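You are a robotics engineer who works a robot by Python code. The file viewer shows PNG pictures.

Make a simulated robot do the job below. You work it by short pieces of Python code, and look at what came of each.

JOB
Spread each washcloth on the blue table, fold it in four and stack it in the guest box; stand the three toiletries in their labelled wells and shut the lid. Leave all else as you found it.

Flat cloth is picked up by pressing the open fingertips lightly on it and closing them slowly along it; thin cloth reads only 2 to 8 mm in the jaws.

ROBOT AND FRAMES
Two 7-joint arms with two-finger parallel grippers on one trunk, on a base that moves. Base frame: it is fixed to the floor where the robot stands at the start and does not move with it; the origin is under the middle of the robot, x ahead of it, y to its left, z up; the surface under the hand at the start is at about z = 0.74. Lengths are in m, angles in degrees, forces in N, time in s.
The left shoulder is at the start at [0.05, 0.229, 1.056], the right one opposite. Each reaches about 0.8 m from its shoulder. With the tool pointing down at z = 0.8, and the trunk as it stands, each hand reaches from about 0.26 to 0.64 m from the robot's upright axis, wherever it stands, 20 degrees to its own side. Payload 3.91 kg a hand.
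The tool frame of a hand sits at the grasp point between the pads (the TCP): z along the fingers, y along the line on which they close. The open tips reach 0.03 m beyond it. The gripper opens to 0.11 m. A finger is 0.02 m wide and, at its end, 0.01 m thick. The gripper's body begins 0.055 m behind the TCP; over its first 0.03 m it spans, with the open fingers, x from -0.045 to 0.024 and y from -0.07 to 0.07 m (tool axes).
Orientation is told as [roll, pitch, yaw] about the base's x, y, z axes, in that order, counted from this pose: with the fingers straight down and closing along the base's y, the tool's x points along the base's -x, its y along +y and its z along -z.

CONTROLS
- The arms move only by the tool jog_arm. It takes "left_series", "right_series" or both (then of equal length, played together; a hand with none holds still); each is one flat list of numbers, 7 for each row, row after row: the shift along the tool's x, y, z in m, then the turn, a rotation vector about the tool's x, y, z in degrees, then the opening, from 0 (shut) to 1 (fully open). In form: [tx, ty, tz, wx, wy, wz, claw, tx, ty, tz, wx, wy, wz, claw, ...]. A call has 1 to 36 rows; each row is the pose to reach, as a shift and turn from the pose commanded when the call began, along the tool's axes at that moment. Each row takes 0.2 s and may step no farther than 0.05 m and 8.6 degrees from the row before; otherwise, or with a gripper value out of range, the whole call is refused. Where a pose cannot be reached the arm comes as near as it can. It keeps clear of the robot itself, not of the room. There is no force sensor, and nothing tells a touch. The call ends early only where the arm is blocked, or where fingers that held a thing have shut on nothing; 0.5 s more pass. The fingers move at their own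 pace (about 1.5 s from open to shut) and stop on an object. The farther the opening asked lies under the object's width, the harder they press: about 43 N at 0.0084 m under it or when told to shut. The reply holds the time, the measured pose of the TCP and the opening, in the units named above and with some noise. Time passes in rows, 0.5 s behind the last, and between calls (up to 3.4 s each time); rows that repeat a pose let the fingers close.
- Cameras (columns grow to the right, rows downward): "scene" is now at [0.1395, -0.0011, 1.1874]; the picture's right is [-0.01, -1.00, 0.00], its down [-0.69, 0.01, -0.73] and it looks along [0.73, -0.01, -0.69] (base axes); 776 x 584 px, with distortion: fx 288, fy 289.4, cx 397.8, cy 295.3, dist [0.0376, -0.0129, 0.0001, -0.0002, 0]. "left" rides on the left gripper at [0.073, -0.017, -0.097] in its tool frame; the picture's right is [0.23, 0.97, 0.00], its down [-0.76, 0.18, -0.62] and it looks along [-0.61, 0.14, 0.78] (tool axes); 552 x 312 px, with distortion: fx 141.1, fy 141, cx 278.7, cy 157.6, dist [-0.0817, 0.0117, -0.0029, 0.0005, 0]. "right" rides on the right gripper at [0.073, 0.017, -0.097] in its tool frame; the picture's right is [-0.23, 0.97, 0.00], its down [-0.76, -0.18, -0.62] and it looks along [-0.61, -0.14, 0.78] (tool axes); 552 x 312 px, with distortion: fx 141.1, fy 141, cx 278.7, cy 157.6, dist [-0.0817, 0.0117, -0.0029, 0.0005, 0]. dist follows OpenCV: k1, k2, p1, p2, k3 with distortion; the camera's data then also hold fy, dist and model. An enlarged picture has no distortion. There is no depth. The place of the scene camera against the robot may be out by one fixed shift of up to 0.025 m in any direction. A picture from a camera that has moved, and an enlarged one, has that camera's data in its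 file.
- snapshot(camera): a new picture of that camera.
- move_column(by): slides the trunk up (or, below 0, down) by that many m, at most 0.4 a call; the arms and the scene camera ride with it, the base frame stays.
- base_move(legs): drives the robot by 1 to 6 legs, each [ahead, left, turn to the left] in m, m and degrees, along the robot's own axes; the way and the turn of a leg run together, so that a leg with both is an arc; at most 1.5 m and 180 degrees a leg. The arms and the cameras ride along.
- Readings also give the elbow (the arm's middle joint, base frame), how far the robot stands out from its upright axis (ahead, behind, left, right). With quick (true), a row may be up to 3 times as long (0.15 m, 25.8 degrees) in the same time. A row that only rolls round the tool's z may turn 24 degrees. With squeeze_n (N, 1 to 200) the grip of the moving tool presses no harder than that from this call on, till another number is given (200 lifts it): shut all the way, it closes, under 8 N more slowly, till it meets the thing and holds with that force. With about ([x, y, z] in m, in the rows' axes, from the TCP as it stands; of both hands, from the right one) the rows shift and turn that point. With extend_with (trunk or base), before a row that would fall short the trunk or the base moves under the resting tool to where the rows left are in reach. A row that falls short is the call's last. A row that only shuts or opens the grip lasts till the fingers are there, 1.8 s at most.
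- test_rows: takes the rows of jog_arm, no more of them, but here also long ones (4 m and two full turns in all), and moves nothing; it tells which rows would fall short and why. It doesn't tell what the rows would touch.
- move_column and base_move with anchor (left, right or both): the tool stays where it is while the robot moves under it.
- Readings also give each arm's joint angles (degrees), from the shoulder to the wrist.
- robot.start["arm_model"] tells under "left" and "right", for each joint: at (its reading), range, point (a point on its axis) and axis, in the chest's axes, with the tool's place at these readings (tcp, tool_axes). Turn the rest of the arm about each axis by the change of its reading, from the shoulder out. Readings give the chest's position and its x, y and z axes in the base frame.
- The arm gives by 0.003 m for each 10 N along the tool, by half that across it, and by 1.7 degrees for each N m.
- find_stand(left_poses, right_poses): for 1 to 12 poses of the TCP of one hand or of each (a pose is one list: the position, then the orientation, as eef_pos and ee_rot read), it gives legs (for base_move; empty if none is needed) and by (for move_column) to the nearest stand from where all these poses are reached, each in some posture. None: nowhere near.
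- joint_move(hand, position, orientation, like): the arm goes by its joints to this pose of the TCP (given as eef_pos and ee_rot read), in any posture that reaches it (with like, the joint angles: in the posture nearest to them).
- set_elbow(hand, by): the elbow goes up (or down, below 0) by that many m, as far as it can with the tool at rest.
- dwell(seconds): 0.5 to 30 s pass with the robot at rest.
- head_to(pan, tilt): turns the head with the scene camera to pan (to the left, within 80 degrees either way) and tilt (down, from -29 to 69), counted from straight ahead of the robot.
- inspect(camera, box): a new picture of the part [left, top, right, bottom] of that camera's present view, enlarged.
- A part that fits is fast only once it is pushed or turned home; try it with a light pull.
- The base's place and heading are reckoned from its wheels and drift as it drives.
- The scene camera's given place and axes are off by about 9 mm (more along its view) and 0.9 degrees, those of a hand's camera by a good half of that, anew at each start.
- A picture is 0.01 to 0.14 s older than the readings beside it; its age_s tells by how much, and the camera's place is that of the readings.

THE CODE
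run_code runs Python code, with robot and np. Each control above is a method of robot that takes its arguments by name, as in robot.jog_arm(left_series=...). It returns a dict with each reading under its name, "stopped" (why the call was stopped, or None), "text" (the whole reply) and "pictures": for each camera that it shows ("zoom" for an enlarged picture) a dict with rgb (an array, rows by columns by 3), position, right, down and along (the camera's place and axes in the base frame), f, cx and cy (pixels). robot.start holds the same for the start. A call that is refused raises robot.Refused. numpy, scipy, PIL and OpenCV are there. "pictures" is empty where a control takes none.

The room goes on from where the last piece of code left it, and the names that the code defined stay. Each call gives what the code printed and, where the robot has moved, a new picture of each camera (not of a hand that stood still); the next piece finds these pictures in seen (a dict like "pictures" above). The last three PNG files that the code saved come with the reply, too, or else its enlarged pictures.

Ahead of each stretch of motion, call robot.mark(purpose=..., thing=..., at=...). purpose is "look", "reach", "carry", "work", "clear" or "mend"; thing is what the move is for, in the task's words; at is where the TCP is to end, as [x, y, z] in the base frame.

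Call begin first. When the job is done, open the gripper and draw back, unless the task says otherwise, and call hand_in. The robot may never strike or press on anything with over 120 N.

Request:
begin()

```text
The code runs in /workdir/runs/start0.
time: 0.0
left_eef_pos: [0.5467, 0.1791, 0.9093]
left_ee_rot: [-0.1, 0.3, -0.2]
left_finger_gap: 0.1101
left_joint angles: [91.7, 32.0, -84.6, 77.1, 90.2, -96.6, 45.0]
left_elbow: [0.3228, 0.377, 1.065]
right_eef_pos: [0.4802, -0.1617, 0.9245]
right_ee_rot: [0.1, -0.4, -0.4]
right_finger_gap: 0.1101
right_joint angles: [93.9, 38.0, -84.7, 95.9, -86.4, 97.0, -121.4]
right_elbow: [0.3059, -0.4039, 1.075]
trunk travel left (down, up): [-0.276, 0.227]
robot x, y, heading: [0.0022, 0.0017, -0.2]
stands out: [0.6, 0.3, 0.44, 0.47]
chest position: [0.0001, -0.0001, 1.0556]
chest axes: [[1.0, 0.0, 0.0], [0.0, 1.0, 0.0], [0.0, 0.0, 1.0]]
head pan, tilt: [-0.6, 43.3]
at 0 s; pictures: scene, right, left
```

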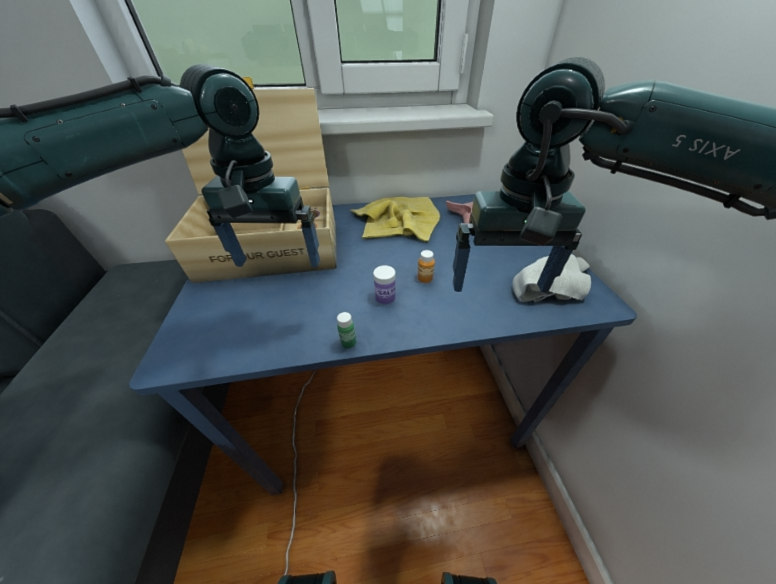

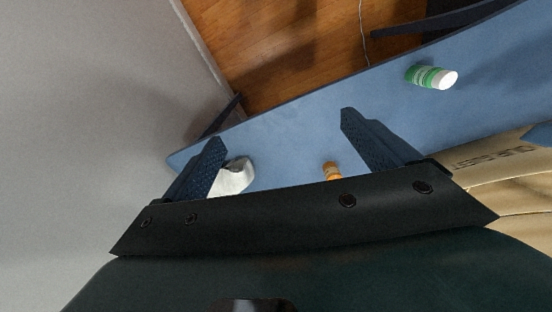

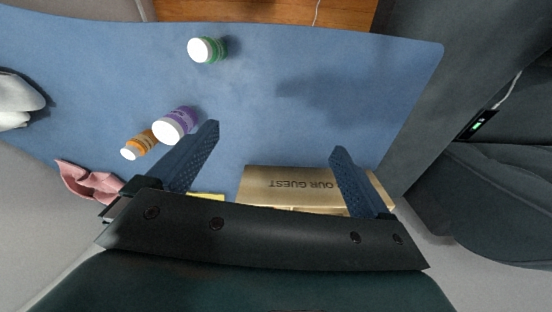

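```python
import json
from PIL import Image
print(robot.start.keys())
for k,v in robot.start.items():
    if k not in('pictures','text'): print(k, v)
for k,v in robot.start['pictures'].items():
    print(k,{a:b for a,b in v.items() if a!='rgb'})
r=robot.inspect(camera='scene',box=[150,70,370,300])
print(r['text']); Image.fromarray(r['pictures']['zoom']['rgb']).save('a.png')
r=robot.inspect(camera='scene',box=[320,170,500,360])
Image.fromarray(r['pictures']['zoom']['rgb']).save('b.png')
r=robot.inspect(camera='scene',box=[430,170,650,340])
Image.fromarray(r['pictures']['zoom']['rgb']).save('c.png')
print({a:b for a,b in r['pictures']['zoom'].items() if a!='rgb'})
```

```text
dict_keys(['stopped', 'text', 'time', 'left_eef_pos', 'left_ee_rot', 'left_finger_gap', 'left_joint angles', 'left_elbow', 'right_eef_pos', 'right_ee_rot', 'right_finger_gap', 'right_joint angles', 'right_elbow', 'trunk travel left (down, up)', 'robot x, y, heading', 'stands out', 'chest position', 'chest axes', 'head pan, tilt', 'pictures', 'arm_model'])
stopped None
time 0.0
left_eef_pos [0.5467, 0.1791, 0.9093]
left_ee_rot [-0.1, 0.3, -0.2]
left_finger_gap 0.1101
left_joint angles [91.7, 32.0, -84.6, 77.1, 90.2, -96.6, 45.0]
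left_elbow [0.3228, 0.377, 1.065]
right_eef_pos [0.4802, -0.1617, 0.9245]
right_ee_rot [0.1, -0.4, -0.4]
right_finger_gap 0.1101
right_joint angles [93.9, 38.0, -84.7, 95.9, -86.4, 97.0, -121.4]
right_elbow [0.3059, -0.4039, 1.075]
trunk travel left (down, up) [-0.276, 0.227]
robot x, y, heading [0.0022, 0.0017, -0.2]
stands out [0.6, 0.3, 0.44, 0.47]
chest position [0.0001, -0.0001, 1.0556]
chest axes [[1.0, 0.0, 0.0], [0.0, 1.0, 0.0], [0.0, 0.0, 1.0]]
head pan, tilt [-0.6, 43.3]
arm_model {'left': {'at': [91.68, 32.03, -84.57, 77.1, 90.22, -96.63, 45.01], 'range': [[-66.0, 170.0], [-23.0, 147.0], [-147.0, 147.0], [2.0, 144.0], [-164.0, 164.0], [-115.0, 115.0], [-172.0, 172.0]], 'point': [[0.05, 0.1646, 0.0], [0.05, 0.229, 0.0], [0.1288, 0.2783, 0.0023], [0.3232, 0.3765, 0.0099], [0.4047, 0.323, 0.0207], [0.5476, 0.1793, 0.0437], [0.5474, 0.1793, -0.0113]], 'axis': [[0.0, -1.0, 0.0], [-0.0292, 0.0, 0.9996], [-0.8474, -0.5303, -0.0248], [0.0792, -0.0802, -0.9936], [-0.7008, 0.7044, -0.1127], [-0.7092, -0.705, 0.0041], [0.0048, 0.001, 1.0]], 'slides': [False, False, False, False, False, False, False], 'tcp': [0.5467, 0.1791, -0.1463], 'tool_axes': [[-1.0, 0.0028, 0.0048], [0.0028, 1.0, -0.001], [-0.0048, -0.001, -1.0]]}, 'right': {'at': [93.95, 38.05, -84.75, 95.93, -86.36, 97.02, -121.36], 'range': [[-66.0, 170.0], [-23.0, 147.0], [-147.0, 147.0], [2.0, 144.0], [-164.0, 164.0], [-115.0, 115.0], [-172.0, 172.0]], 'point': [[0.05, -0.1646, 0.0], [0.05, -0.229, 0.0], [0.1231, -0.2863, 0.005], [0.3057, -0.4044, 0.0195], [0.3726, -0.334, 0.0331], [0.479, -0.1619, 0.059], [0.4794, -0.1618, 0.004]], 'axis': [[0.0, -1.0, 0.0], [0.0688, 0.0, -0.9976], [0.7856, -0.6163, 0.0542], [-0.1249, -0.0721, 0.9895], [0.5215, 0.8437, 0.1273], [-0.8503, 0.5263, -0.0049], [0.0068, 0.0018, -1.0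]], 'slides': [False, False, False, False, False, False, False], 'tcp': [0.4803, -0.1616, -0.131], 'tool_axes': [[-1.0, 0.0069, -0.0068], [0.0069, 1.0, 0.0019], [0.0068, 0.0018, -1.0]]}}
scene {'position': array([ 1.3950e-01, -1.1000e-03,  1.1874e+00]), 'right': array([-0.0101, -0.9999,  0.    ]), 'down': array([-0.6855,  0.0069, -0.7281]), 'along': array([ 0.728 , -0.0073, -0.6855]), 'f': 288.0, 'cx': 397.8, 'cy': 295.3, 'fy': 289.4, 'dist': array([ 0.0376, -0.0129,  0.0001, -0.0002,  0.    ]), 'model': 'radial', 'age_s': 0.133}
right {'position': array([ 0.4069, -0.1431,  1.0222]), 'right': array([0.2334, 0.9724, 0.0032]), 'down': array([ 0.7557, -0.1835,  0.6288]), 'along': array([ 0.612 , -0.1443, -0.7777]), 'f': 141.1, 'cx': 278.7, 'cy': 157.6, 'fy': 141.0, 'dist': array([-0.0817,  0.0117, -0.0029,  0.0005,  0.    ]), 'model': 'radial', 'age_s': 0.131}
left {'position': array([0.4744, 0.1626, 1.0076]), 'right': array([-2.251e-01,  9.744e-01, -5.000e-04]), 'down': array([0.7646, 0.1769, 0.6197]), 'along': array([ 0.6039,  0.1391, -0.7848]), 'f': 141.1, 'cx': 278.7, 'cy': 157.6, 'fy': 141.0, 'dist': array([-0.0817,  0.0117, -0.0029,  0.0005,  0.    ]), 'model': 'radial', 'age_s': 0.121}
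2.59 times; it has an f, cx and cy of its own
{'position': array([ 1.3950e-01, -1.1000e-03,  1.1874e+00]), 'right': array([-0.0101, -0.9999,  0.    ]), 'down': array([-0.6855,  0.0069, -0.7281]), 'along': array([ 0.728 , -0.0073, -0.6855]), 'f': 998.6, 'cx': -96.1, 'cy': 429.4, 'age_s': 0.133}
at 0 s; pictures: a.png, b.png, c.png
```

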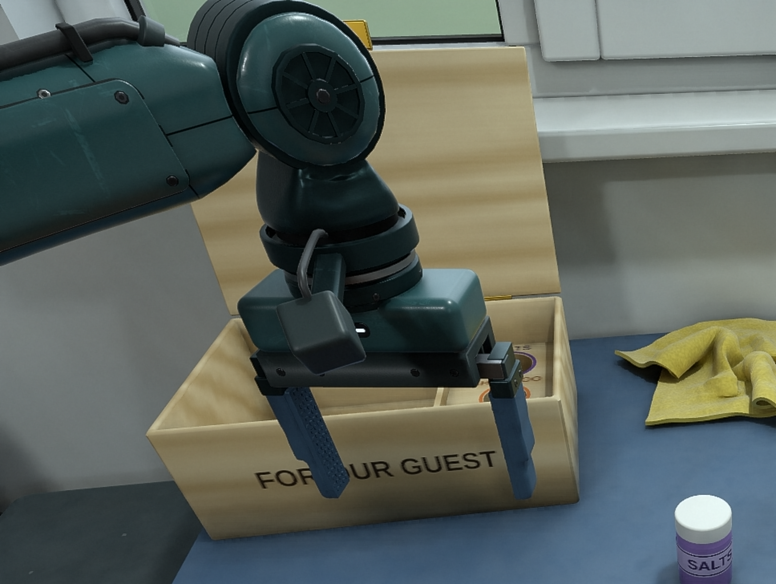

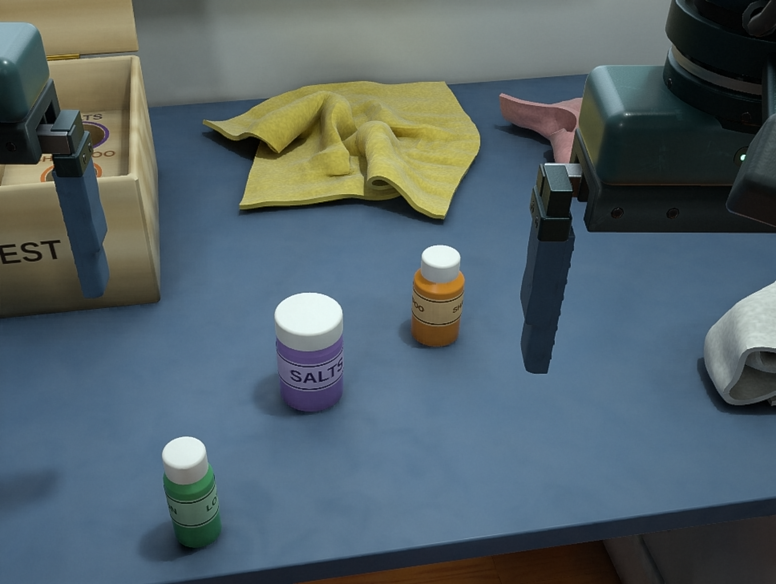

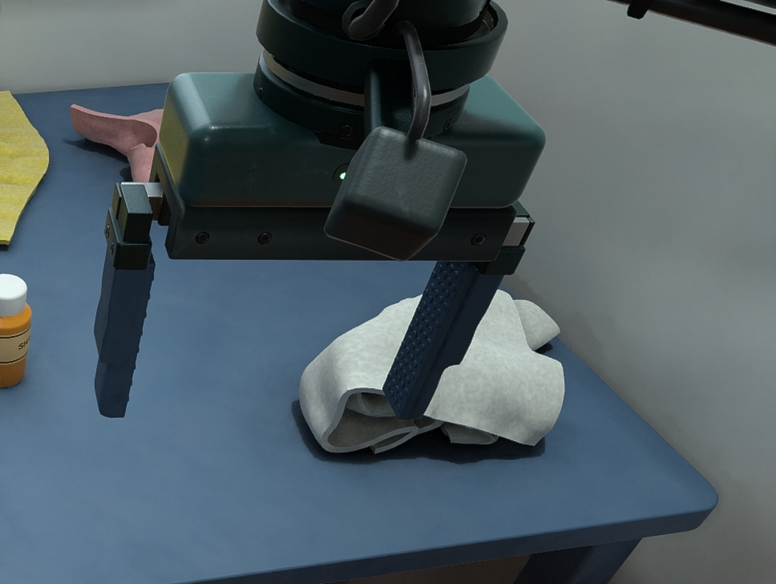

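```python
import cv2
from scipy.spatial.transform import Rotation as Rot, Slerp
np.set_printoptions(precision=4,suppress=True,linewidth=160)
def ray(p,u,v):
    f=p['f']; fy=p.get('fy',f)
    if 'dist' in p:
        K=np.array([[f,0,p['cx']],[0,fy,p['cy']],[0,0,1.]])
        x,y=cv2.undistortPointsIter(np.array([[[u,v]]],float),K,np.array(p['dist'],float),None,None,(3,100,1e-9))[0,0]
    else: x=(u-p['cx'])/f; y=(v-p['cy'])/fy
    d=x*np.array(p['right'])+y*np.array(p['down'])+np.array(p['along'])
    return np.array(p['position'],float),d/np.linalg.norm(d)
def onz(p,u,v,z=0.74):
    o,d=ray(p,u,v); return o+d*(z-o[2])/d[2]
def proj(p,P):
    P=np.atleast_2d(np.array(P,float))-np.array(p['position'])
    c=np.stack([P@np.array(p['right']),P@np.array(p['down']),P@np.array(p['along'])],1)
    x=c[:,0]/c[:,2]; y=c[:,1]/c[:,2]
    if 'dist' in p:
        k1,k2,p1,p2,k3=p['dist']; r2=x*x+y*y; s=1+k1*r2+k2*r2*r2+k3*r2**3
        x,y=x*s+2*p1*x*y+p2*(r2+2*x*x), y*s+p1*(r2+2*y*y)+2*p2*x*y
    return np.stack([p['f']*x+p['cx'],p.get('fy',p['f'])*y+p['cy']],1)
def tri(obs):
    A=np.zeros((3,3));b=np.zeros(3);R=[]
    for p,u,v in obs:
        o,d=ray(p,u,v);M=np.eye(3)-np.outer(d,d);A+=M;b+=M@o;R.append((o,M))
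    X=np.linalg.solve(A,b)
    return X,[round(float(np.linalg.norm(M@(X-o))),4) for o,M in R]
S0=robot.start['pictures']['scene'];L0=robot.start['pictures']['left'];R0=robot.start['pictures']['right']
for n,uv in dict(tFL=(130,387),tFR=(637,318),tBack1=(336,205),tBack2=(470,195),tL=(188,280),tR=(590,270),boxFL=(190,281),boxFR=(336,268),lotion=(348,343),salts=(385,299),shamp=(425,279),yel1=(362,238),yel2=(428,240),yel3=(352,210),yel4=(430,197),white=(552,290),pink=(447,203)).items():
    print(n,onz(S0,*uv))
print('lotion top',tri([(S0,344.5,317.5),(L0,198,50),(R0,449,79)]))
print('salts top',tri([(S0,384.5,272.5),(L0,168,132)]))
print('shamp top',tri([(S0,427,254.5),(L0,128,154)]))
print('table FL',tri([(S0,130,387),(L0,444,44)]))
print('table FR',tri([(S0,637,318),(R0,166,159)]))
for n,p in robot.start['pictures'].items(): Image.fromarray(p['rgb']).resize((p['rgb'].shape[1]*2,p['rgb'].shape[0]*2),Image.LANCZOS).save(n+'.png')
```

```text
tFL [0.3975 0.4423 0.74  ]
tFR [ 0.542 -0.497  0.74 ]
tBack1 [1.0577 0.1975 0.74  ]
tBack2 [ 1.1292 -0.2675  0.74  ]
tL [0.6721 0.4887 0.74  ]
tR [ 0.7003 -0.4798  0.74  ]
boxFL [0.6685 0.4823 0.74  ]
boxFR [0.7158 0.1484 0.74  ]
lotion [0.4823 0.0913 0.74  ]
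salts [0.6029 0.0229 0.74  ]
shamp [ 0.671 -0.072  0.74 ]
yel1 [0.8538 0.0942 0.74  ]
yel2 [ 0.8416 -0.0938  0.74  ]
yel3 [1.0223 0.1402 0.74  ]
yel4 [ 1.1159 -0.1243  0.74  ]
white [ 0.6287 -0.3591  0.74  ]
pink [ 1.0691 -0.1779  0.74  ]
lotion top (array([0.4858, 0.0824, 0.8192]), [0.0095, 0.0091, 0.001])
salts top (array([0.6046, 0.0199, 0.8191]), [0.0043, 0.0043])
shamp top (array([ 0.6699, -0.0722,  0.8177]), [0.0048, 0.0048])
table FL (array([0.3938, 0.4288, 0.7406]), [0.0092, 0.0092])
table FR (array([ 0.5867, -0.5526,  0.6926]), [0.0021, 0.0021])
at 0 s; pictures: scene.png, right.png, left.png
```

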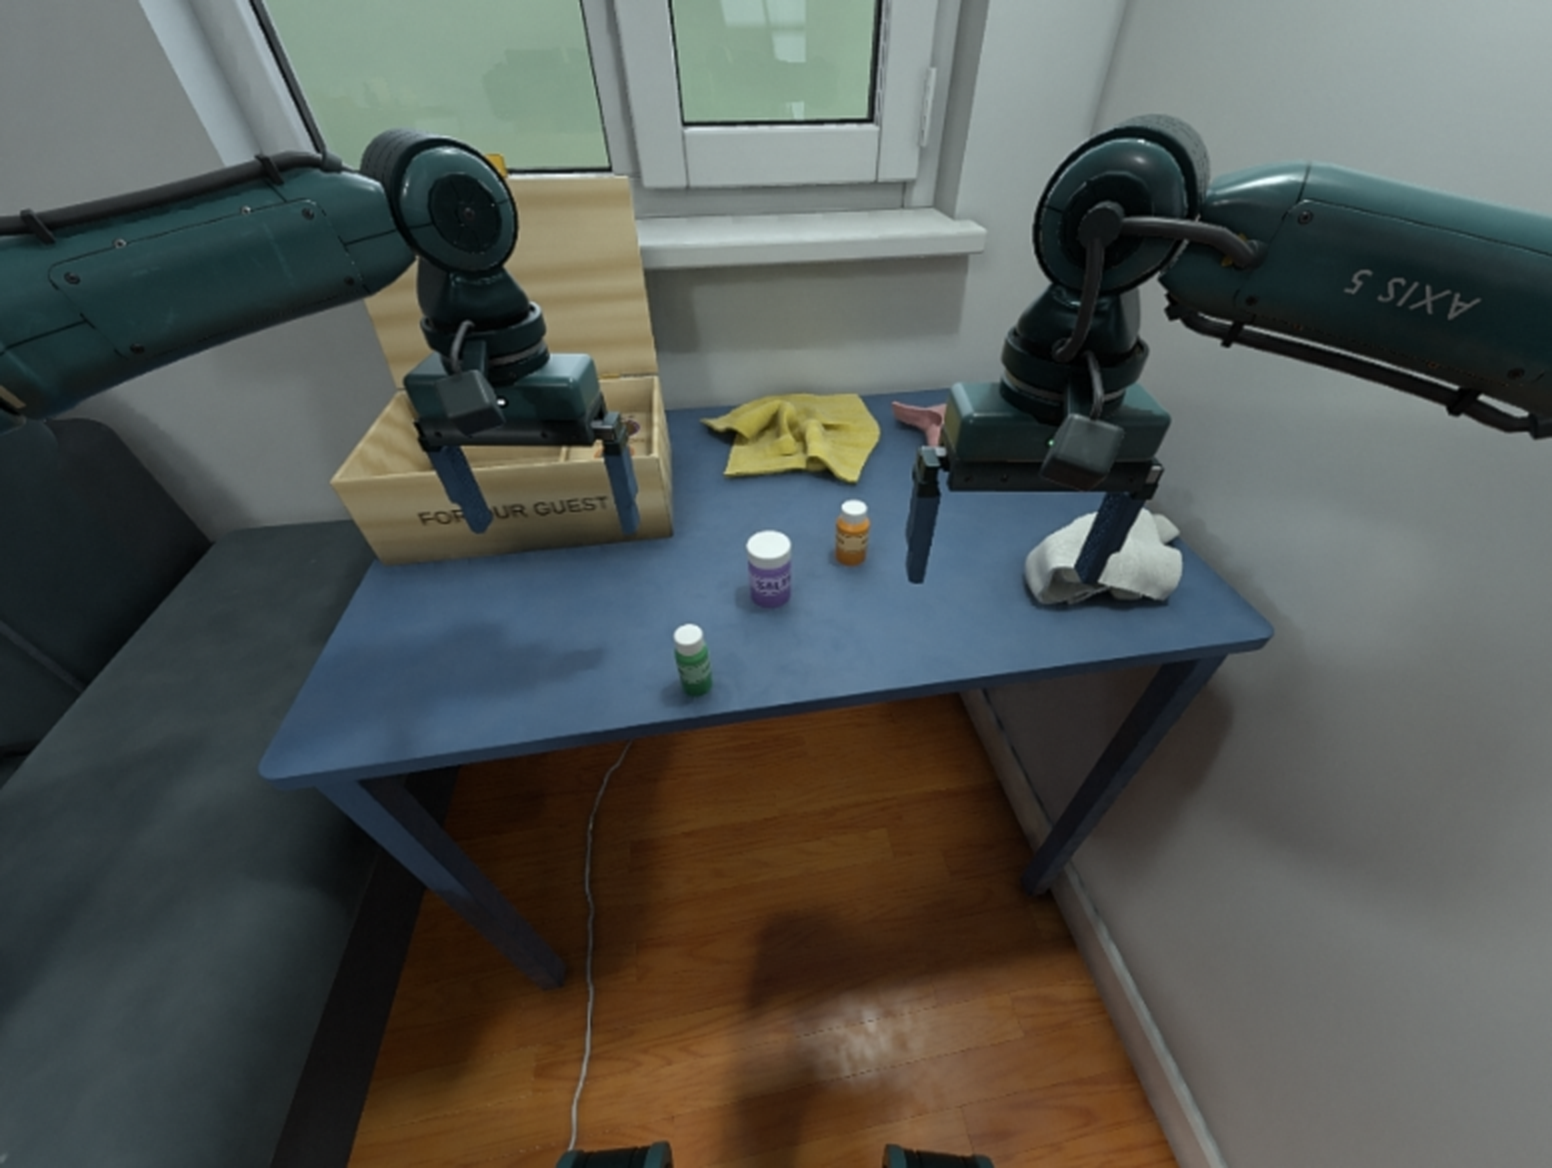

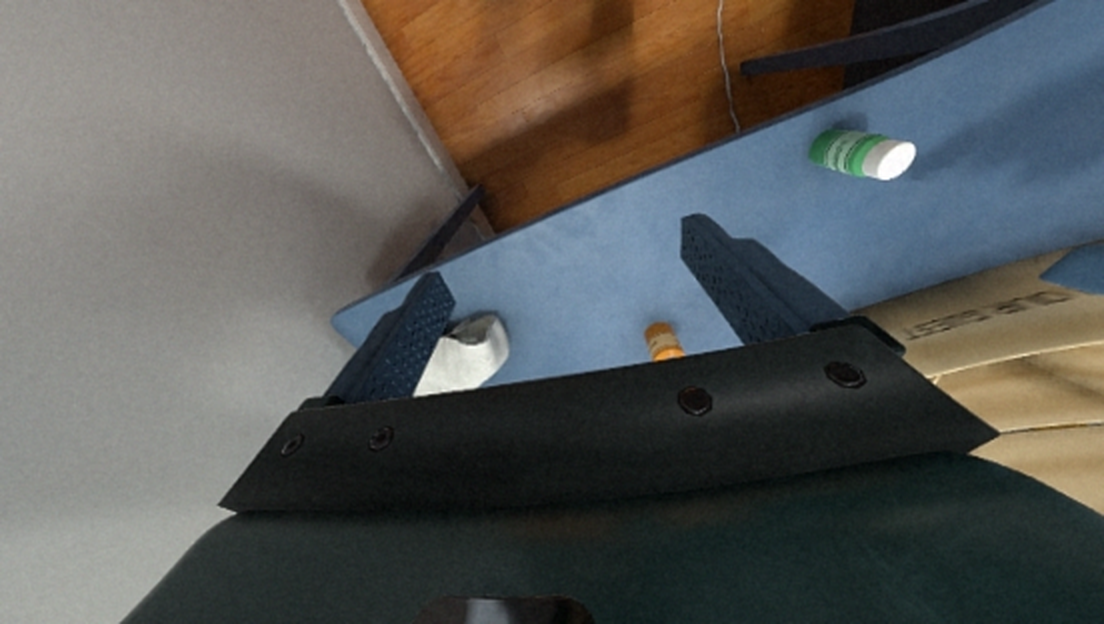

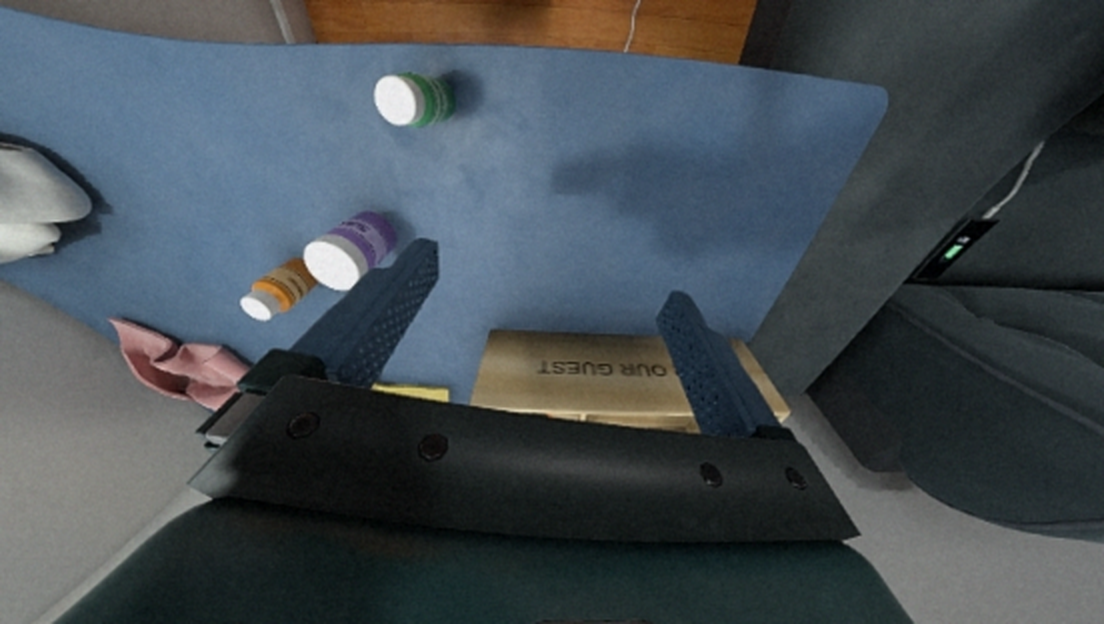

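```python
def zoom(cam,box,name):
    r=robot.inspect(camera=cam,box=[int(b) for b in box]); p=r['pictures']['zoom']
    Image.fromarray(p['rgb']).save(name); return p
Za=zoom('scene',[440,300,700,584],'a.png')
Zb=zoom('scene',[100,330,400,584],'b.png')
Zc=zoom('scene',[340,175,470,260],'c.png')
for z in (Za,Zb,Zc): print(z['rgb'].shape)
```

```text
(584, 776, 3)
(584, 776, 3)
(584, 776, 3)
at 0 s; pictures: a.png, b.png, c.png
```

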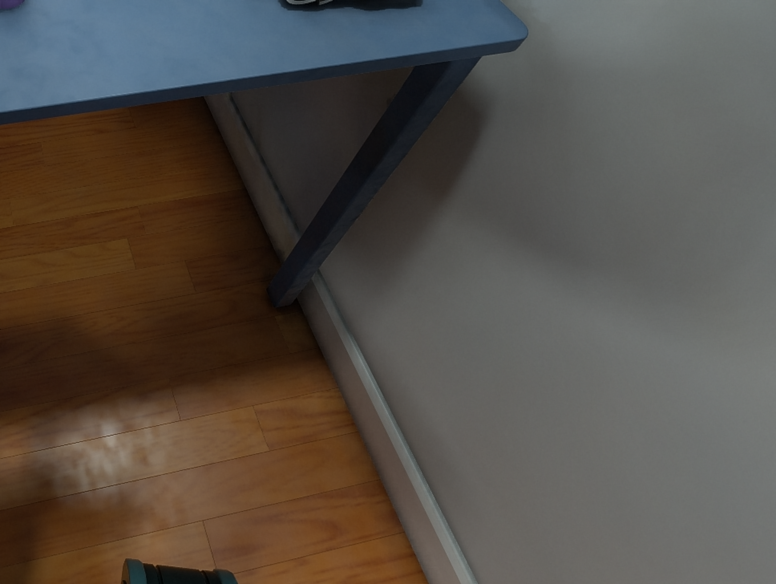

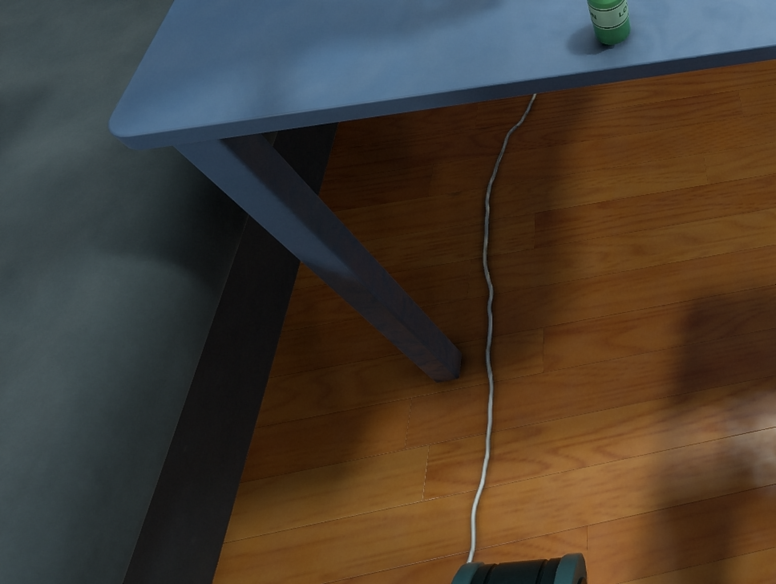

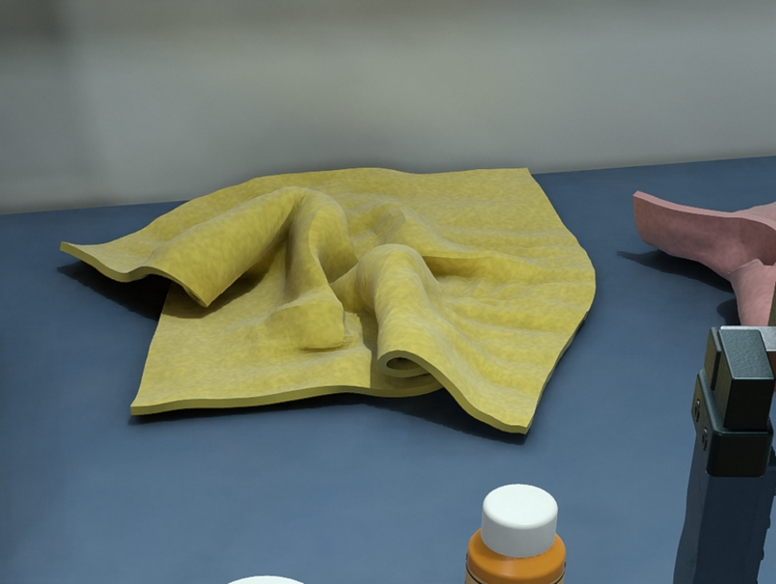

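```python
TH=np.radians(8.7)
def uv(P):
    P=np.array(P,float); c,s=np.cos(TH),np.sin(TH); return np.array([P[0]*c+P[1]*s,-P[0]*s+P[1]*c,*P[2:]])
def xy(U):
    U=np.array(U,float); c,s=np.cos(TH),np.sin(TH); return np.array([U[0]*c-U[1]*s,U[0]*s+U[1]*c,*U[2:]])
for n,(p,a,b,z) in dict(sk1=(Za,205,100,0),sk2=(Za,300,308,0),sk3=(Za,428,582,0),legR=(Za,280,308,0),legL=(Zb,447,380,0),sofa1=(Zb,213,582,0),sofa2=(Zb,335,125,0),wheelR=(Za,130,560,0.15),wheelL=(Zb,580,555,0.15),e1=(Za,0,113,.74),e2=(Za,510,42,.74),e3=(Zb,130,137,.74),e4=(Zb,775,47,.74),r1=(Za,500,0,.74),r2=(Za,526,30,.74),b1=(Zc,0,214,.74),b2=(Zc,775,156,.74),y1=(Zc,132,408,.745),y2=(Zc,527,428,.745),y3=(Zc,595,275,.745),y4=(Zc,528,169,.745),y5=(Zc,62,244,.76)).items():
    P=onz(p,a,b,z);print(n,P,uv(P))
AM=robot.start['arm_model']
def fk(h,q,chest=np.array([0,0,1.0556]),Rc=np.eye(3)):
    m=AM[h];R=np.eye(3);t=np.zeros(3);pts=[]
    for i in range(7):
        p=np.array(m['point'][i]);a=np.array(m['axis'][i]);a=a/np.linalg.norm(a)
        pts.append(R@p+t)
        Ri=Rot.from_rotvec(a*np.radians(q[i]-m['at'][i])).as_matrix()
        t=R@(p-Ri@p)+t;R=R@Ri
    tcp=R@np.array(m['tcp'])+t;Rt=R@np.array(m['tool_axes']).T
    return chest+Rc@tcp,Rc@Rt,chest+np.array(pts)@Rc.T
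for h in('left','right'):
    a=fk(h,robot.start[h+'_joint angles']);print(a)
```

```text
sk1 [ 1.014  -0.4229  0.    ] [ 0.9384 -0.5715  0.    ]
sk2 [ 0.5469 -0.4957  0.    ] [ 0.4657 -0.5728  0.    ]
sk3 [ 0.1862 -0.5559  0.    ] [ 0.1    -0.5777  0.    ]
legR [ 0.5473 -0.4591  0.    ] [ 0.4716 -0.5366  0.    ]
legL [0.4112 0.4135 0.    ] [0.4691 0.3466 0.    ]
sofa1 [0.1987 0.6439 0.    ] [0.2938 0.6064 0.    ]
sofa2 [0.8324 0.7511 0.    ] [0.9364 0.6166 0.    ]
wheelR [ 0.2037 -0.1238  0.15  ] [ 0.1826 -0.1532  0.15  ]
wheelL [0.2089 0.1643 0.15  ] [0.2313 0.1308 0.15  ]
e1 [0.4568 0.0241 0.74  ] [ 0.4552 -0.0453  0.74  ]
e2 [ 0.5357 -0.4752  0.74  ] [ 0.4576 -0.5508  0.74  ]
e3 [0.3925 0.4253 0.74  ] [0.4523 0.361  0.74  ]
e4 [ 0.4663 -0.0414  0.74  ] [ 0.4547 -0.1115  0.74  ]
r1 [ 0.5947 -0.4992  0.74  ] [ 0.5124 -0.5834  0.74  ]
r2 [ 0.5515 -0.5006  0.74  ] [ 0.4695 -0.5783  0.74  ]
b1 [1.0618 0.1852 0.74  ] [1.0776 0.0225 0.74  ]
b2 [ 1.133  -0.2685  0.74  ] [ 1.0794 -0.4368  0.74  ]
y1 [0.8492 0.0931 0.745 ] [ 0.8535 -0.0365  0.745 ]
y2 [ 0.83   -0.0932  0.745 ] [ 0.8064 -0.2176  0.745 ]
y3 [ 0.9775 -0.1421  0.745 ] [ 0.9448 -0.2883  0.745 ]
y4 [ 1.1059 -0.1177  0.745 ] [ 1.0754 -0.2837  0.745 ]
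y5 [0.9857 0.1395 0.76  ] [ 0.9954 -0.0112  0.76  ]
(array([0.5468, 0.1789, 0.9093]), array([[-1.    ,  0.0034, -0.0041],
       [ 0.0034,  1.    , -0.0007],
       [ 0.0041, -0.0007, -1.    ]]), array([[0.05  , 0.1646, 1.0556],
       [0.05  , 0.229 , 1.0556],
       [0.1288, 0.2783, 1.0579],
       [0.3233, 0.3764, 1.0656],
       [0.4047, 0.3228, 1.0764],
       [0.5476, 0.179 , 1.0993],
       [0.5474, 0.179 , 1.0443]]))
(array([ 0.4805, -0.1612,  0.9245]), array([[-1.    ,  0.0059,  0.0072],
       [ 0.0059,  1.    ,  0.0024],
       [-0.0072,  0.0025, -1.    ]]), array([[ 0.05  , -0.1646,  1.0556],
       [ 0.05  , -0.229 ,  1.0556],
       [ 0.1232, -0.2862,  1.0605],
       [ 0.3059, -0.4042,  1.0749],
       [ 0.3727, -0.3338,  1.0885],
       [ 0.4791, -0.1616,  1.1145],
       [ 0.4795, -0.1615,  1.0595]]))
at 0 s; pictures: none, as the robot has not moved
```

```python
from scipy.optimize import least_squares
RD=np.diag([-1.,1,-1])
def Rof(rpy): return Rot.from_euler('xyz',rpy,degrees=True).as_matrix()@RD
def rpyof(R): return Rot.from_matrix(R@RD.T).as_euler('xyz',degrees=True)
print(Rof(robot.start['left_ee_rot']))
def ik(h,P,R,q0,chest,Rc=np.eye(3),ez=None,ey=None,w=1e-4):
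    lo,hi=np.array(AM[h]['range']).T
    def f(q):
        t,Rt,pts=fk(h,q,chest,Rc)
        r=[*(t-P),*(0.2*Rot.from_matrix(Rt@R.T).as_rotvec()),*(w*np.radians(q-q0))]
        if ez is not None: r.append(0.05*(pts[3][2]-ez))
        if ey is not None: r.append(0.05*(pts[3][1]-ey))
        return np.array(r)
    s=least_squares(f,np.clip(q0,lo+1e-3,hi-1e-3),bounds=(lo,hi),x_scale=57.)
    t,Rt,pts=fk(h,s.x,chest,Rc)
    return s.x,np.linalg.norm(t-P),pts[3]
q0=np.array(robot.start['right_joint angles'])
ch=np.array([0.25,-0.02,1.2056])
for P in [(0.55,-0.22,0.77),(0.82,-0.22,0.77),(0.75,-0.22,1.05),(0.6,-0.22,0.95),(0.63,-0.36,0.78)]:
  for yaw in (0,90):
    for ey in (-0.35,-0.42):
        q,e,el=ik('right',np.array(P),Rof([0,0,yaw]),q0,ch,ey=ey)
        print(P,yaw,q.round(0),round(e,4),el.round(3),uv(el).round(3))
print(uv(onz(Zb,470,560,0)),uv(onz(Zb,490,330,0)))
```

```text
[[-1.      0.0035 -0.0052]
 [ 0.0035  1.     -0.0017]
 [ 0.0052 -0.0017 -1.    ]]
(0.55, -0.22, 0.77) 0 [  91.   34. -147.  117. -124.   42.  -81.] 0.0002 [ 0.565 -0.411  1.191] [ 0.496 -0.492  1.191]
(0.55, -0.22, 0.77) 0 [  89.   36. -144.  117. -124.   44.  -83.] 0.0 [ 0.558 -0.42   1.184] [ 0.489 -0.5    1.184]
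(0.55, -0.22, 0.77) 90 [  91.   34. -147.  117. -124.   42. -171.] 0.0002 [ 0.565 -0.411  1.191] [ 0.496 -0.492  1.191]
(0.55, -0.22, 0.77) 90 [  90.   35. -145.  117. -124.   43. -172.] 0.0 [ 0.561 -0.417  1.187] [ 0.491 -0.497  1.187]
(0.82, -0.22, 0.77) 0 [  65.   20.  -90.   47. -102.   68. -151.] 0.0 [ 0.569 -0.337  1.078] [ 0.512 -0.419  1.078]
(0.82, -0.22, 0.77) 0 [  65.   20.  -90.   47. -102.   68. -151.] 0.0003 [ 0.569 -0.338  1.078] [ 0.512 -0.42   1.078]
(0.82, -0.22, 0.77) 90 [  90.   19. -147.   80. -118.   27. -172.] 0.0332 [ 0.597 -0.338  1.188] [ 0.539 -0.424  1.188]
(0.82, -0.22, 0.77) 90 [  90.   19. -147.   80. -118.   27. -172.] 0.0332 [ 0.597 -0.338  1.188] [ 0.539 -0.425  1.188]
(0.75, -0.22, 1.05) 0 [  68.   34.  -52.   92. -109.  115. -132.] 0.0001 [ 0.551 -0.41   1.119] [ 0.483 -0.489  1.119]
(0.75, -0.22, 1.05) 0 [  72.   37.  -58.   92. -104.  111. -131.] 0.0 [ 0.55  -0.42   1.138] [ 0.48  -0.498  1.138]
(0.75, -0.22, 1.05) 90 [ 134.   26. -147.  118.  -96.   44. -172.] 0.046 [ 0.515 -0.374  1.392] [ 0.452 -0.447  1.392]
(0.75, -0.22, 1.05) 90 [ 134.   26. -147.  118.  -96.   44. -172.] 0.0459 [ 0.515 -0.374  1.392] [ 0.452 -0.448  1.392]
(0.6, -0.22, 0.95) 0 [ 126.   37. -147.  127.  -84.   48. -107.] 0.0003 [ 0.516 -0.428  1.339] [ 0.445 -0.501  1.339]
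(0.6, -0.22, 0.95) 0 [ 126.   37. -147.  127.  -84.   48. -107.] 0.0 [ 0.515 -0.429  1.339] [ 0.445 -0.502  1.339]
(0.6, -0.22, 0.95) 90 [ 124.   33. -147.  134. -102.   48. -172.] 0.0187 [ 0.528 -0.409  1.342] [ 0.46  -0.485  1.342]
(0.6, -0.22, 0.95) 90 [ 124.   33. -147.  134. -102.   48. -172.] 0.0186 [ 0.528 -0.41   1.342] [ 0.46  -0.485  1.342]
(0.63, -0.36, 0.78) 0 [  96.   52. -147.  101.  -98.   38. -130.] 0.0003 [ 0.499 -0.487  1.209] [ 0.42  -0.557  1.209]
(0.63, -0.36, 0.78) 0 [  96.   52. -147.  101.  -98.   38. -130.] 0.0001 [ 0.499 -0.487  1.209] [ 0.42  -0.557  1.209]
(0.63, -0.36, 0.78) 90 [  90.   52. -147.  110. -140.   41. -172.] 0.0289 [ 0.502 -0.485  1.19 ] [ 0.423 -0.555  1.19 ]
(0.63, -0.36, 0.78) 90 [  90.   52. -147.  110. -140.   41. -172.] 0.0288 [ 0.501 -0.485  1.19 ] [ 0.422 -0.555  1.19 ]
[0.2627 0.2912 0.    ] [0.5266 0.2897 0.    ]
at 0 s; pictures: none, as the robot has not moved
```

```python
qd=np.array([20,20,-20,110,-160,100,-130.])
for cz in (1.2056,1.28):
  ch=np.array([0.25,-0.0,cz])
  for P in [(0.55,-0.22,0.77),(0.78,-0.22,0.77),(0.75,-0.22,1.05),(0.6,-0.22,0.95),(0.63,-0.36,0.78)]:
    for ez in (0.9,1.05):
        q,e,el=ik('right',np.array(P),Rof([0,0,0]),qd,ch,ez=ez)
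        print(cz,P,q.round(0),round(e,4),el.round(3),uv(el).round(3))
```

```text
1.2056 (0.55, -0.22, 0.77) [  -9.   19.  -15.  118. -164.  103. -158.] 0.0 [ 0.272 -0.324  0.911] [ 0.22  -0.362  0.911]
1.2056 (0.55, -0.22, 0.77) [  35.   55.  -77.  118. -133.   75. -115.] 0.0 [ 0.414 -0.473  1.05 ] [ 0.338 -0.53   1.05 ]
1.2056 (0.78, -0.22, 0.77) [  33.    9.  -16.   64. -164.   94. -169.] 0.0001 [ 0.483 -0.27   0.958] [ 0.437 -0.34   0.958]
1.2056 (0.78, -0.22, 0.77) [  55.   29.  -75.   64. -116.   74. -146.] 0.0 [ 0.532 -0.365  1.05 ] [ 0.471 -0.441  1.05 ]
1.2056 (0.75, -0.22, 1.05) [  67.   37.  -50.   92. -109.  115. -135.] 0.0005 [ 0.543 -0.402  1.118] [ 0.476 -0.479  1.118]
1.2056 (0.75, -0.22, 1.05) [  67.   37.  -51.   92. -109.  115. -135.] 0.0002 [ 0.543 -0.402  1.119] [ 0.476 -0.479  1.119]
1.2056 (0.6, -0.22, 0.95) [  32.   45.  -36.  127. -118.  115. -123.] 0.0003 [ 0.433 -0.441  1.021] [ 0.361 -0.501  1.021]
1.2056 (0.6, -0.22, 0.95) [  38.   50.  -44.  127. -114.  109. -120.] 0.0 [ 0.44  -0.458  1.05 ] [ 0.366 -0.52   1.05 ]
1.2056 (0.63, -0.36, 0.78) [   3.   32.   -4.   99. -148.   99. -172.] 0.0001 [ 0.332 -0.391  0.942] [ 0.269 -0.437  0.942]
1.2056 (0.63, -0.36, 0.78) [  19.   59.  -43.   99. -123.   77. -150.] 0.0 [ 0.37  -0.489  1.05 ] [ 0.292 -0.539  1.05 ]
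1.28 (0.55, -0.22, 0.77) [  -9.   21.  -20.  104. -164.   88. -157.] 0.0 [ 0.272 -0.332  0.988] [ 0.219 -0.369  0.988]
1.28 (0.55, -0.22, 0.77) [  11.   43.  -54.  104. -146.   76. -131.] 0.0 [ 0.355 -0.43   1.05 ] [ 0.286 -0.479  1.05 ]
1.28 (0.78, -0.22, 0.77) [  35.    7.  -18.   46. -164.   79. -171.] 0.0003 [ 0.491 -0.258  1.037] [ 0.447 -0.33   1.037]
1.28 (0.78, -0.22, 0.77) [  38.   13.  -36.   46. -149.   76. -165.] 0.0 [ 0.501 -0.286  1.05 ] [ 0.452 -0.359  1.05 ]
1.28 (0.75, -0.22, 1.05) [  51.   31.  -39.   92. -125.  115. -142.] 0.0005 [ 0.522 -0.378  1.122] [ 0.459 -0.453  1.122]
1.28 (0.75, -0.22, 1.05) [  52.   31.  -39.   92. -125.  115. -142.] 0.0002 [ 0.523 -0.379  1.123] [ 0.459 -0.453  1.123]
1.28 (0.6, -0.22, 0.95) [  13.   33.  -25.  122. -141.  115. -140.] 0.0003 [ 0.379 -0.39   1.026] [ 0.316 -0.443  1.026]
1.28 (0.6, -0.22, 0.95) [  18.   39.  -31.  122. -134.  110. -134.] 0.0 [ 0.391 -0.417  1.05 ] [ 0.324 -0.471  1.05 ]
1.28 (0.63, -0.36, 0.78) [   3.   32.  -11.   87. -148.   84. -172.] 0.0002 [ 0.334 -0.39   1.016] [ 0.272 -0.436  1.016]
1.28 (0.63, -0.36, 0.78) [   8.   43.  -26.   87. -137.   77. -163.] 0.0 [ 0.349 -0.432  1.05 ] [ 0.28 -0.48  1.05]
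at 0 s; pictures: none, as the robot has not moved
```

```python
ST={}
LOG=[]
def upd(r,show=True):
    for k,v in r.items():
        if k not in('pictures','text'): ST[k]=v
    LOG.append(dict(ST))
    if show:
        print('t',ST['time'],'stopped',r.get('stopped'),'base',ST['robot x, y, heading'],'chest',ST['chest position'])
        for h in('left','right'):
            print(' ',h,ST[h+'_eef_pos'],ST[h+'_ee_rot'],'gap',ST[h+'_finger_gap'],'q',ST[h+'_joint angles'],'elb',ST[h+'_elbow'],'v %.3f'%uv(ST[h+'_elbow'])[1])
    return r
upd(robot.start,False)
robot.mark(purpose='reach',thing='toiletries and washcloths (take the working stand)',at=[0.73,-0.16,0.92])
r=upd(robot.move_column(by=0.2,anchor='right'))
print(r['text'])
```

```text
t 3.5 stopped None base [0.0022, 0.0017, -0.2] chest [-0.0001, -0.0001, 1.2541]
  left [0.5467, 0.1791, 1.109] [-0.1, 0.3, -0.2] gap 0.1101 q [91.8, 32.0, -84.6, 77.1, 90.3, -96.7, 45.0] elb [0.323, 0.3769, 1.265] v 0.324
  right [0.4801, -0.1614, 0.9238] [0.0, -0.4, -0.4] gap 0.1101 q [75.5, 36.0, -95.1, 90.9, -102.6, 76.5, -122.6] elb [0.3038, -0.395, 1.1871] v -0.436
time: 3.5
left_eef_pos: [0.5467, 0.1791, 1.109]
left_ee_rot: [-0.1, 0.3, -0.2]
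left_finger_gap: 0.1101
left_joint angles: [91.8, 32.0, -84.6, 77.1, 90.3, -96.7, 45.0]
left_elbow: [0.323, 0.3769, 1.265]
right_eef_pos: [0.4801, -0.1614, 0.9238]
right_ee_rot: [0.0, -0.4, -0.4]
right_finger_gap: 0.1101
right_joint angles: [75.5, 36.0, -95.1, 90.9, -102.6, 76.5, -122.6]
right_elbow: [0.3038, -0.395, 1.1871]
trunk travel left (down, up): [-0.476, 0.027]
robot x, y, heading: [0.0022, 0.0017, -0.2]
stands out: [0.6, 0.3, 0.44, 0.46]
chest position: [-0.0001, -0.0001, 1.2541]
chest axes: [[1.0, 0.0, 0.0], [0.0, 1.0, 0.0], [0.0, 0.0, 1.0]]
head pan, tilt: [-0.6, 43.3]
at 3 s; pictures: scene, left
```

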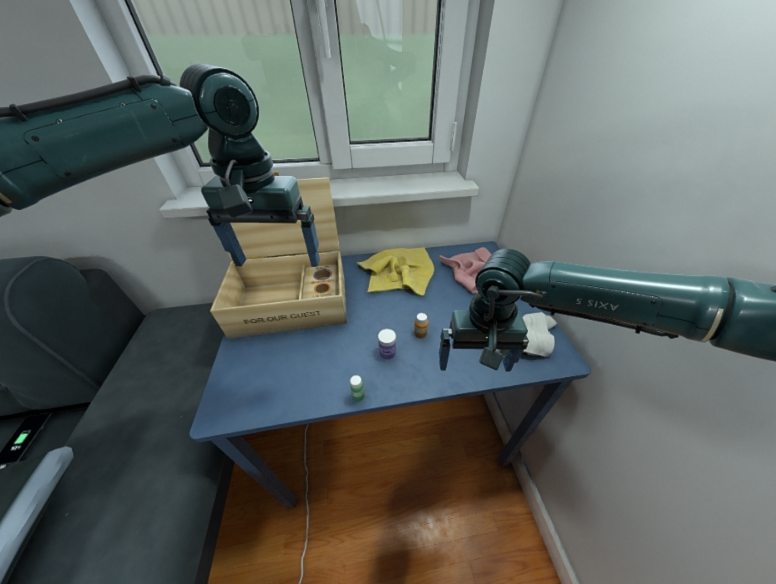

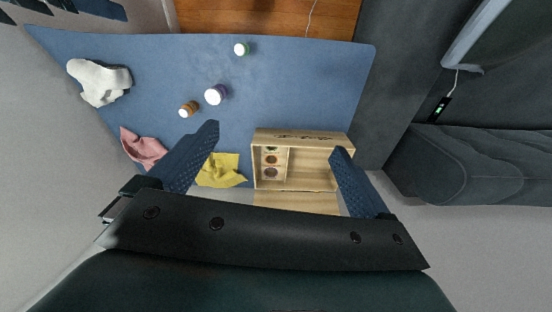

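```python
S1=seen['scene'];L1=seen['left']
Z1a=zoom('scene',[190,170,370,345],'a.png')
Z1b=zoom('left',[235,115,365,215],'b.png')
Z1c=zoom('left',[50,45,180,175],'c.png')
print(Z1b['rgb'].shape,{a:b for a,b in Z1b.items() if a!='rgb'})
```

```text
(315, 552, 3) {'position': array([0.4743, 0.1627, 1.207 ]), 'right': array([-0.225 ,  0.9744, -0.0005]), 'down': array([0.7645, 0.1768, 0.6199]), 'along': array([ 0.6041,  0.1391, -0.7847]), 'f': 424.7, 'cx': 207.1, 'cy': 132.4, 'age_s': 0.133}
at 3 s; pictures: a.png, b.png, c.png
```

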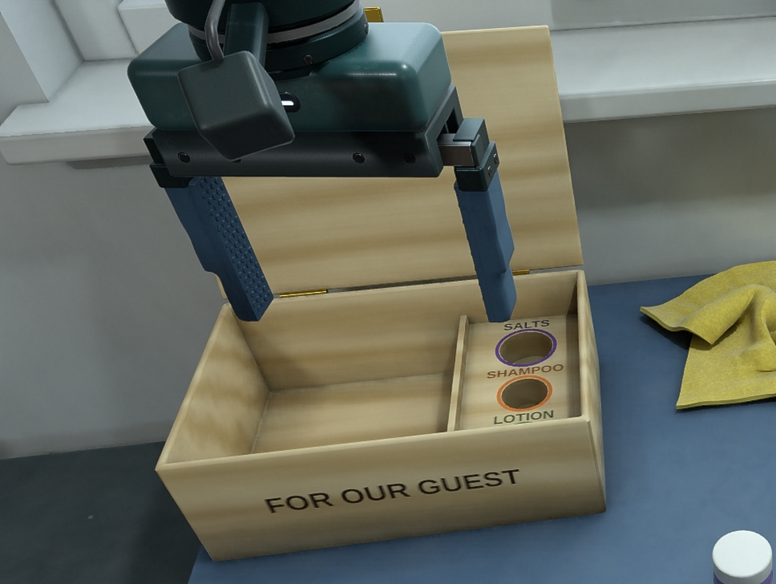

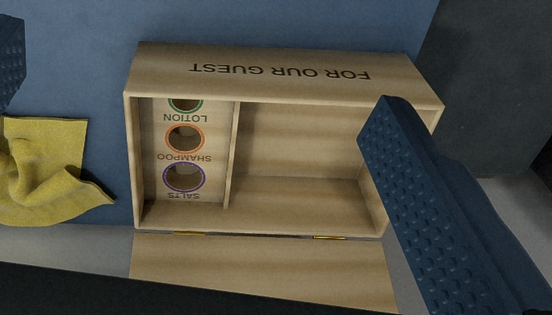

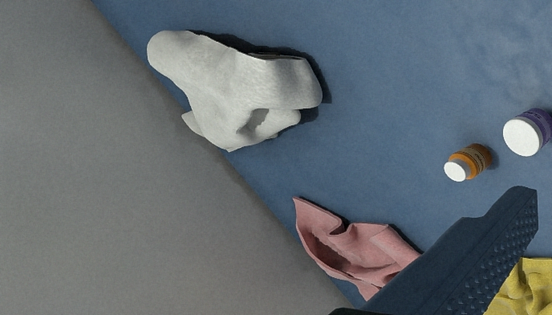

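```python
for n,o in dict(FLtop=[(Z1a,157,468),(Z1b,445,107)],FRtop=[(Z1a,601,417),(Z1b,123,91)],BRtop=[(Z1a,584,270),(Z1b,134,228)],FRbot=[(Z1a,606,512),(Z1b,138,42)],salts=[(Z1a,526,348),(Z1b,184,176)],shamp=[(Z1a,524,393),(Z1b,185,138)],lidR=[(Z1a,548,26),(S0,314.5,88.5)],FRtop2=[(Z1a,601,417),(S0,331,228.5)],FLtop2=[(Z1a,157,468),(S0,166,240)],sill=[(S1,479,187),(S0,493,115)]).items():
    X,e=tri(o);print(n,X,uv(X),e)
r=upd(robot.set_elbow(hand='right',by=-0.14))
print(ST['stands out'])
```

```text
FLtop [0.6738 0.479  0.8298] [0.7385 0.3716 0.8298] [0.0054, 0.0054]
FRtop [0.7144 0.1349 0.8495] [0.7265 0.0253 0.8495] [0.0032, 0.0032]
BRtop [0.889  0.1698 0.8739] [0.9044 0.0334 0.8739] [0.0041, 0.0041]
FRbot [0.7106 0.1397 0.7421] [0.7235 0.0306 0.7421] [0.0079, 0.0079]
salts [0.8388 0.2212 0.8228] [0.8626 0.0918 0.8228] [0.0053, 0.0053]
shamp [0.7812 0.2122 0.8191] [0.8043 0.0915 0.8191] [0.0063, 0.0063]
lidR [0.9483 0.1811 1.0713] [0.9648 0.0356 1.0713] [0.0007, 0.0007]
FRtop2 [0.6952 0.1354 0.8636] [0.7077 0.0286 0.8636] [0.0025, 0.0025]
FLtop2 [0.6372 0.4495 0.871 ] [0.6979 0.3479 0.871 ] [0.0008, 0.0008]
sill [ 1.0627 -0.2736  0.9951] [ 1.0091 -0.4312  0.9951] [0.0006, 0.0006]
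t 5.1 stopped None base [0.0022, 0.0017, -0.2] chest [-0.0001, 0.0001, 1.2558]
  left [0.5466, 0.1791, 1.1091] [-0.1, 0.3, -0.2] gap 0.1101 q [91.7, 32.1, -84.7, 77.1, 90.2, -96.5, 45.0] elb [0.323, 0.377, 1.2659] v 0.324
  right [0.4796, -0.1616, 0.9241] [0.0, -0.2, -0.5] gap 0.1101 q [41.4, 24.8, -44.5, 90.8, -134.7, 104.9, -137.8] elb [0.2511, -0.346, 1.0501] v -0.380
[0.6, 0.3, 0.44, 0.42]
at 5 s; pictures: scene
```

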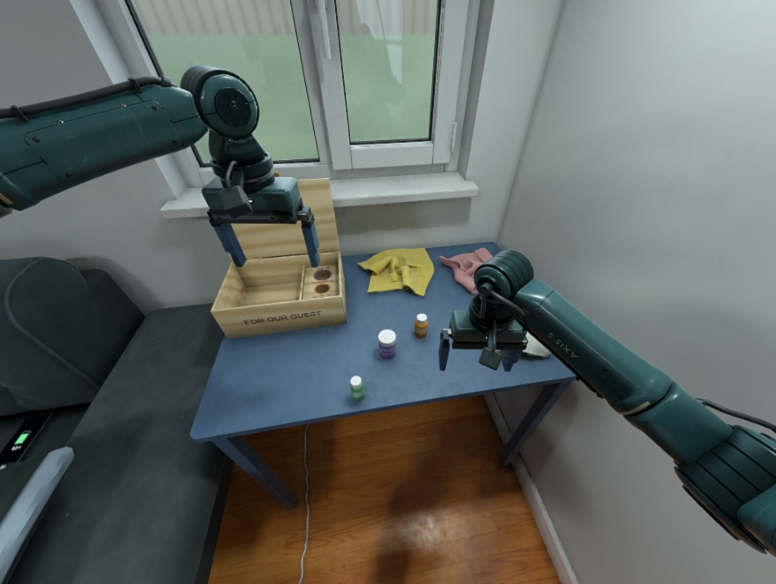

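```python
r=upd(robot.base_move(legs=[[0.25,0,0]]))
r=upd(robot.head_to(pan=0,tilt=55))
print(ST['stands out'])
```

```text
t 7.2 stopped None base [0.252, -0.0027, 0.2] chest [0.2514, -0.0003, 1.2558]
  left [0.7976, 0.1796, 1.1089] [-0.1, 0.3, -0.1] gap 0.1101 q [91.7, 32.0, -84.7, 77.1, 90.3, -96.5, 45.0] elb [0.573, 0.377, 1.2661] v 0.286
  right [0.7317, -0.161, 0.9242] [0.0, -0.2, -0.4] gap 0.1101 q [41.6, 24.8, -44.8, 90.7, -134.6, 104.8, -137.7] elb [0.502, -0.346, 1.0499] v -0.418
t 8.4 stopped None base [0.2525, -0.0027, 0.2] chest [0.2513, -0.0003, 1.2558]
  left [0.7976, 0.1797, 1.1093] [-0.1, 0.3, -0.1] gap 0.1101 q [91.7, 32.1, -84.7, 77.1, 90.3, -96.6, 45.0] elb [0.5739, 0.3769, 1.2662] v 0.286
  right [0.7318, -0.1612, 0.9245] [0.0, -0.3, -0.5] gap 0.1101 q [41.6, 24.9, -44.8, 90.7, -134.6, 104.8, -137.7] elb [0.5029, -0.3459, 1.0501] v -0.418
[0.6, 0.3, 0.44, 0.42]
at 8 s; pictures: scene, right, left
```

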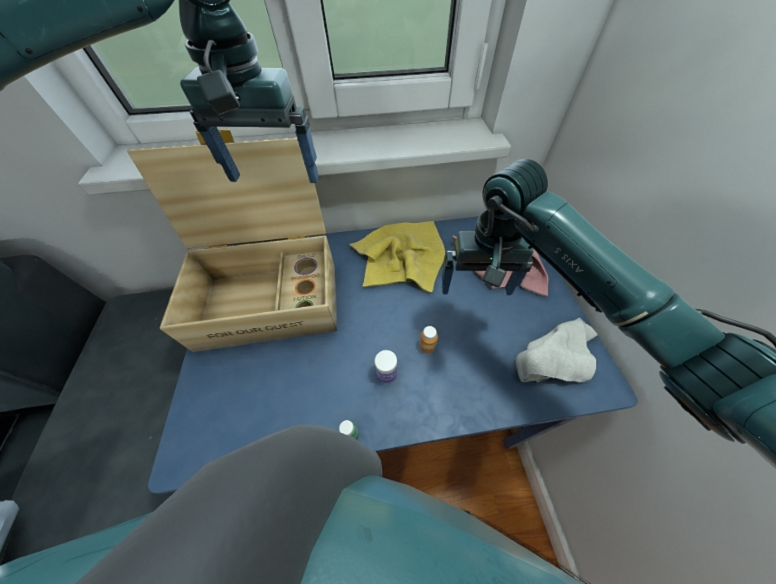

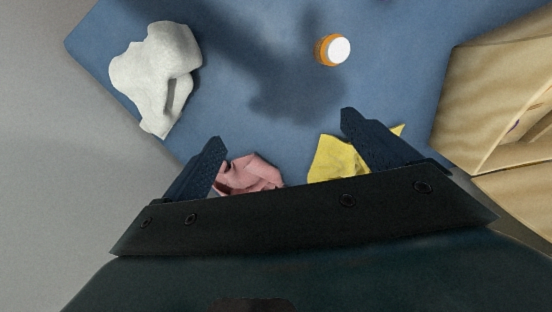

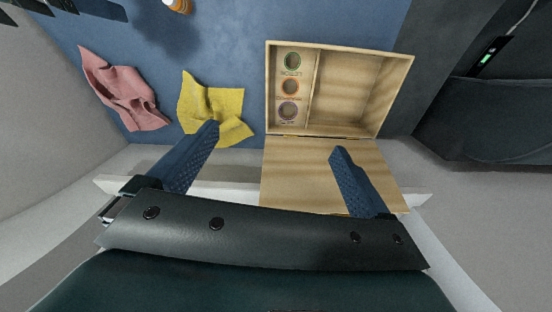

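```python
S2=seen['scene'];L2=seen['left'];R2=seen['right']
Z2a=zoom('scene',[120,120,360,360],'a.png')
Z2b=zoom('left',[255,30,425,150],'b.png')
Z2c=zoom('left',[70,35,260,155],'c.png')
print({a:b for a,b in S2.items() if a!='rgb'})
```

```text
{'position': array([ 0.3743, -0.    ,  1.3667]), 'right': array([ 0.0012, -1.    ,  0.    ]), 'down': array([-0.8193, -0.001 , -0.5734]), 'along': array([ 0.5734,  0.0007, -0.8193]), 'f': 288.0, 'cx': 397.8, 'cy': 295.3, 'fy': 289.4, 'dist': array([ 0.0376, -0.0129,  0.0001, -0.0002,  0.    ]), 'model': 'radial', 'age_s': 0.125}
at 8 s; pictures: a.png, b.png, c.png
```

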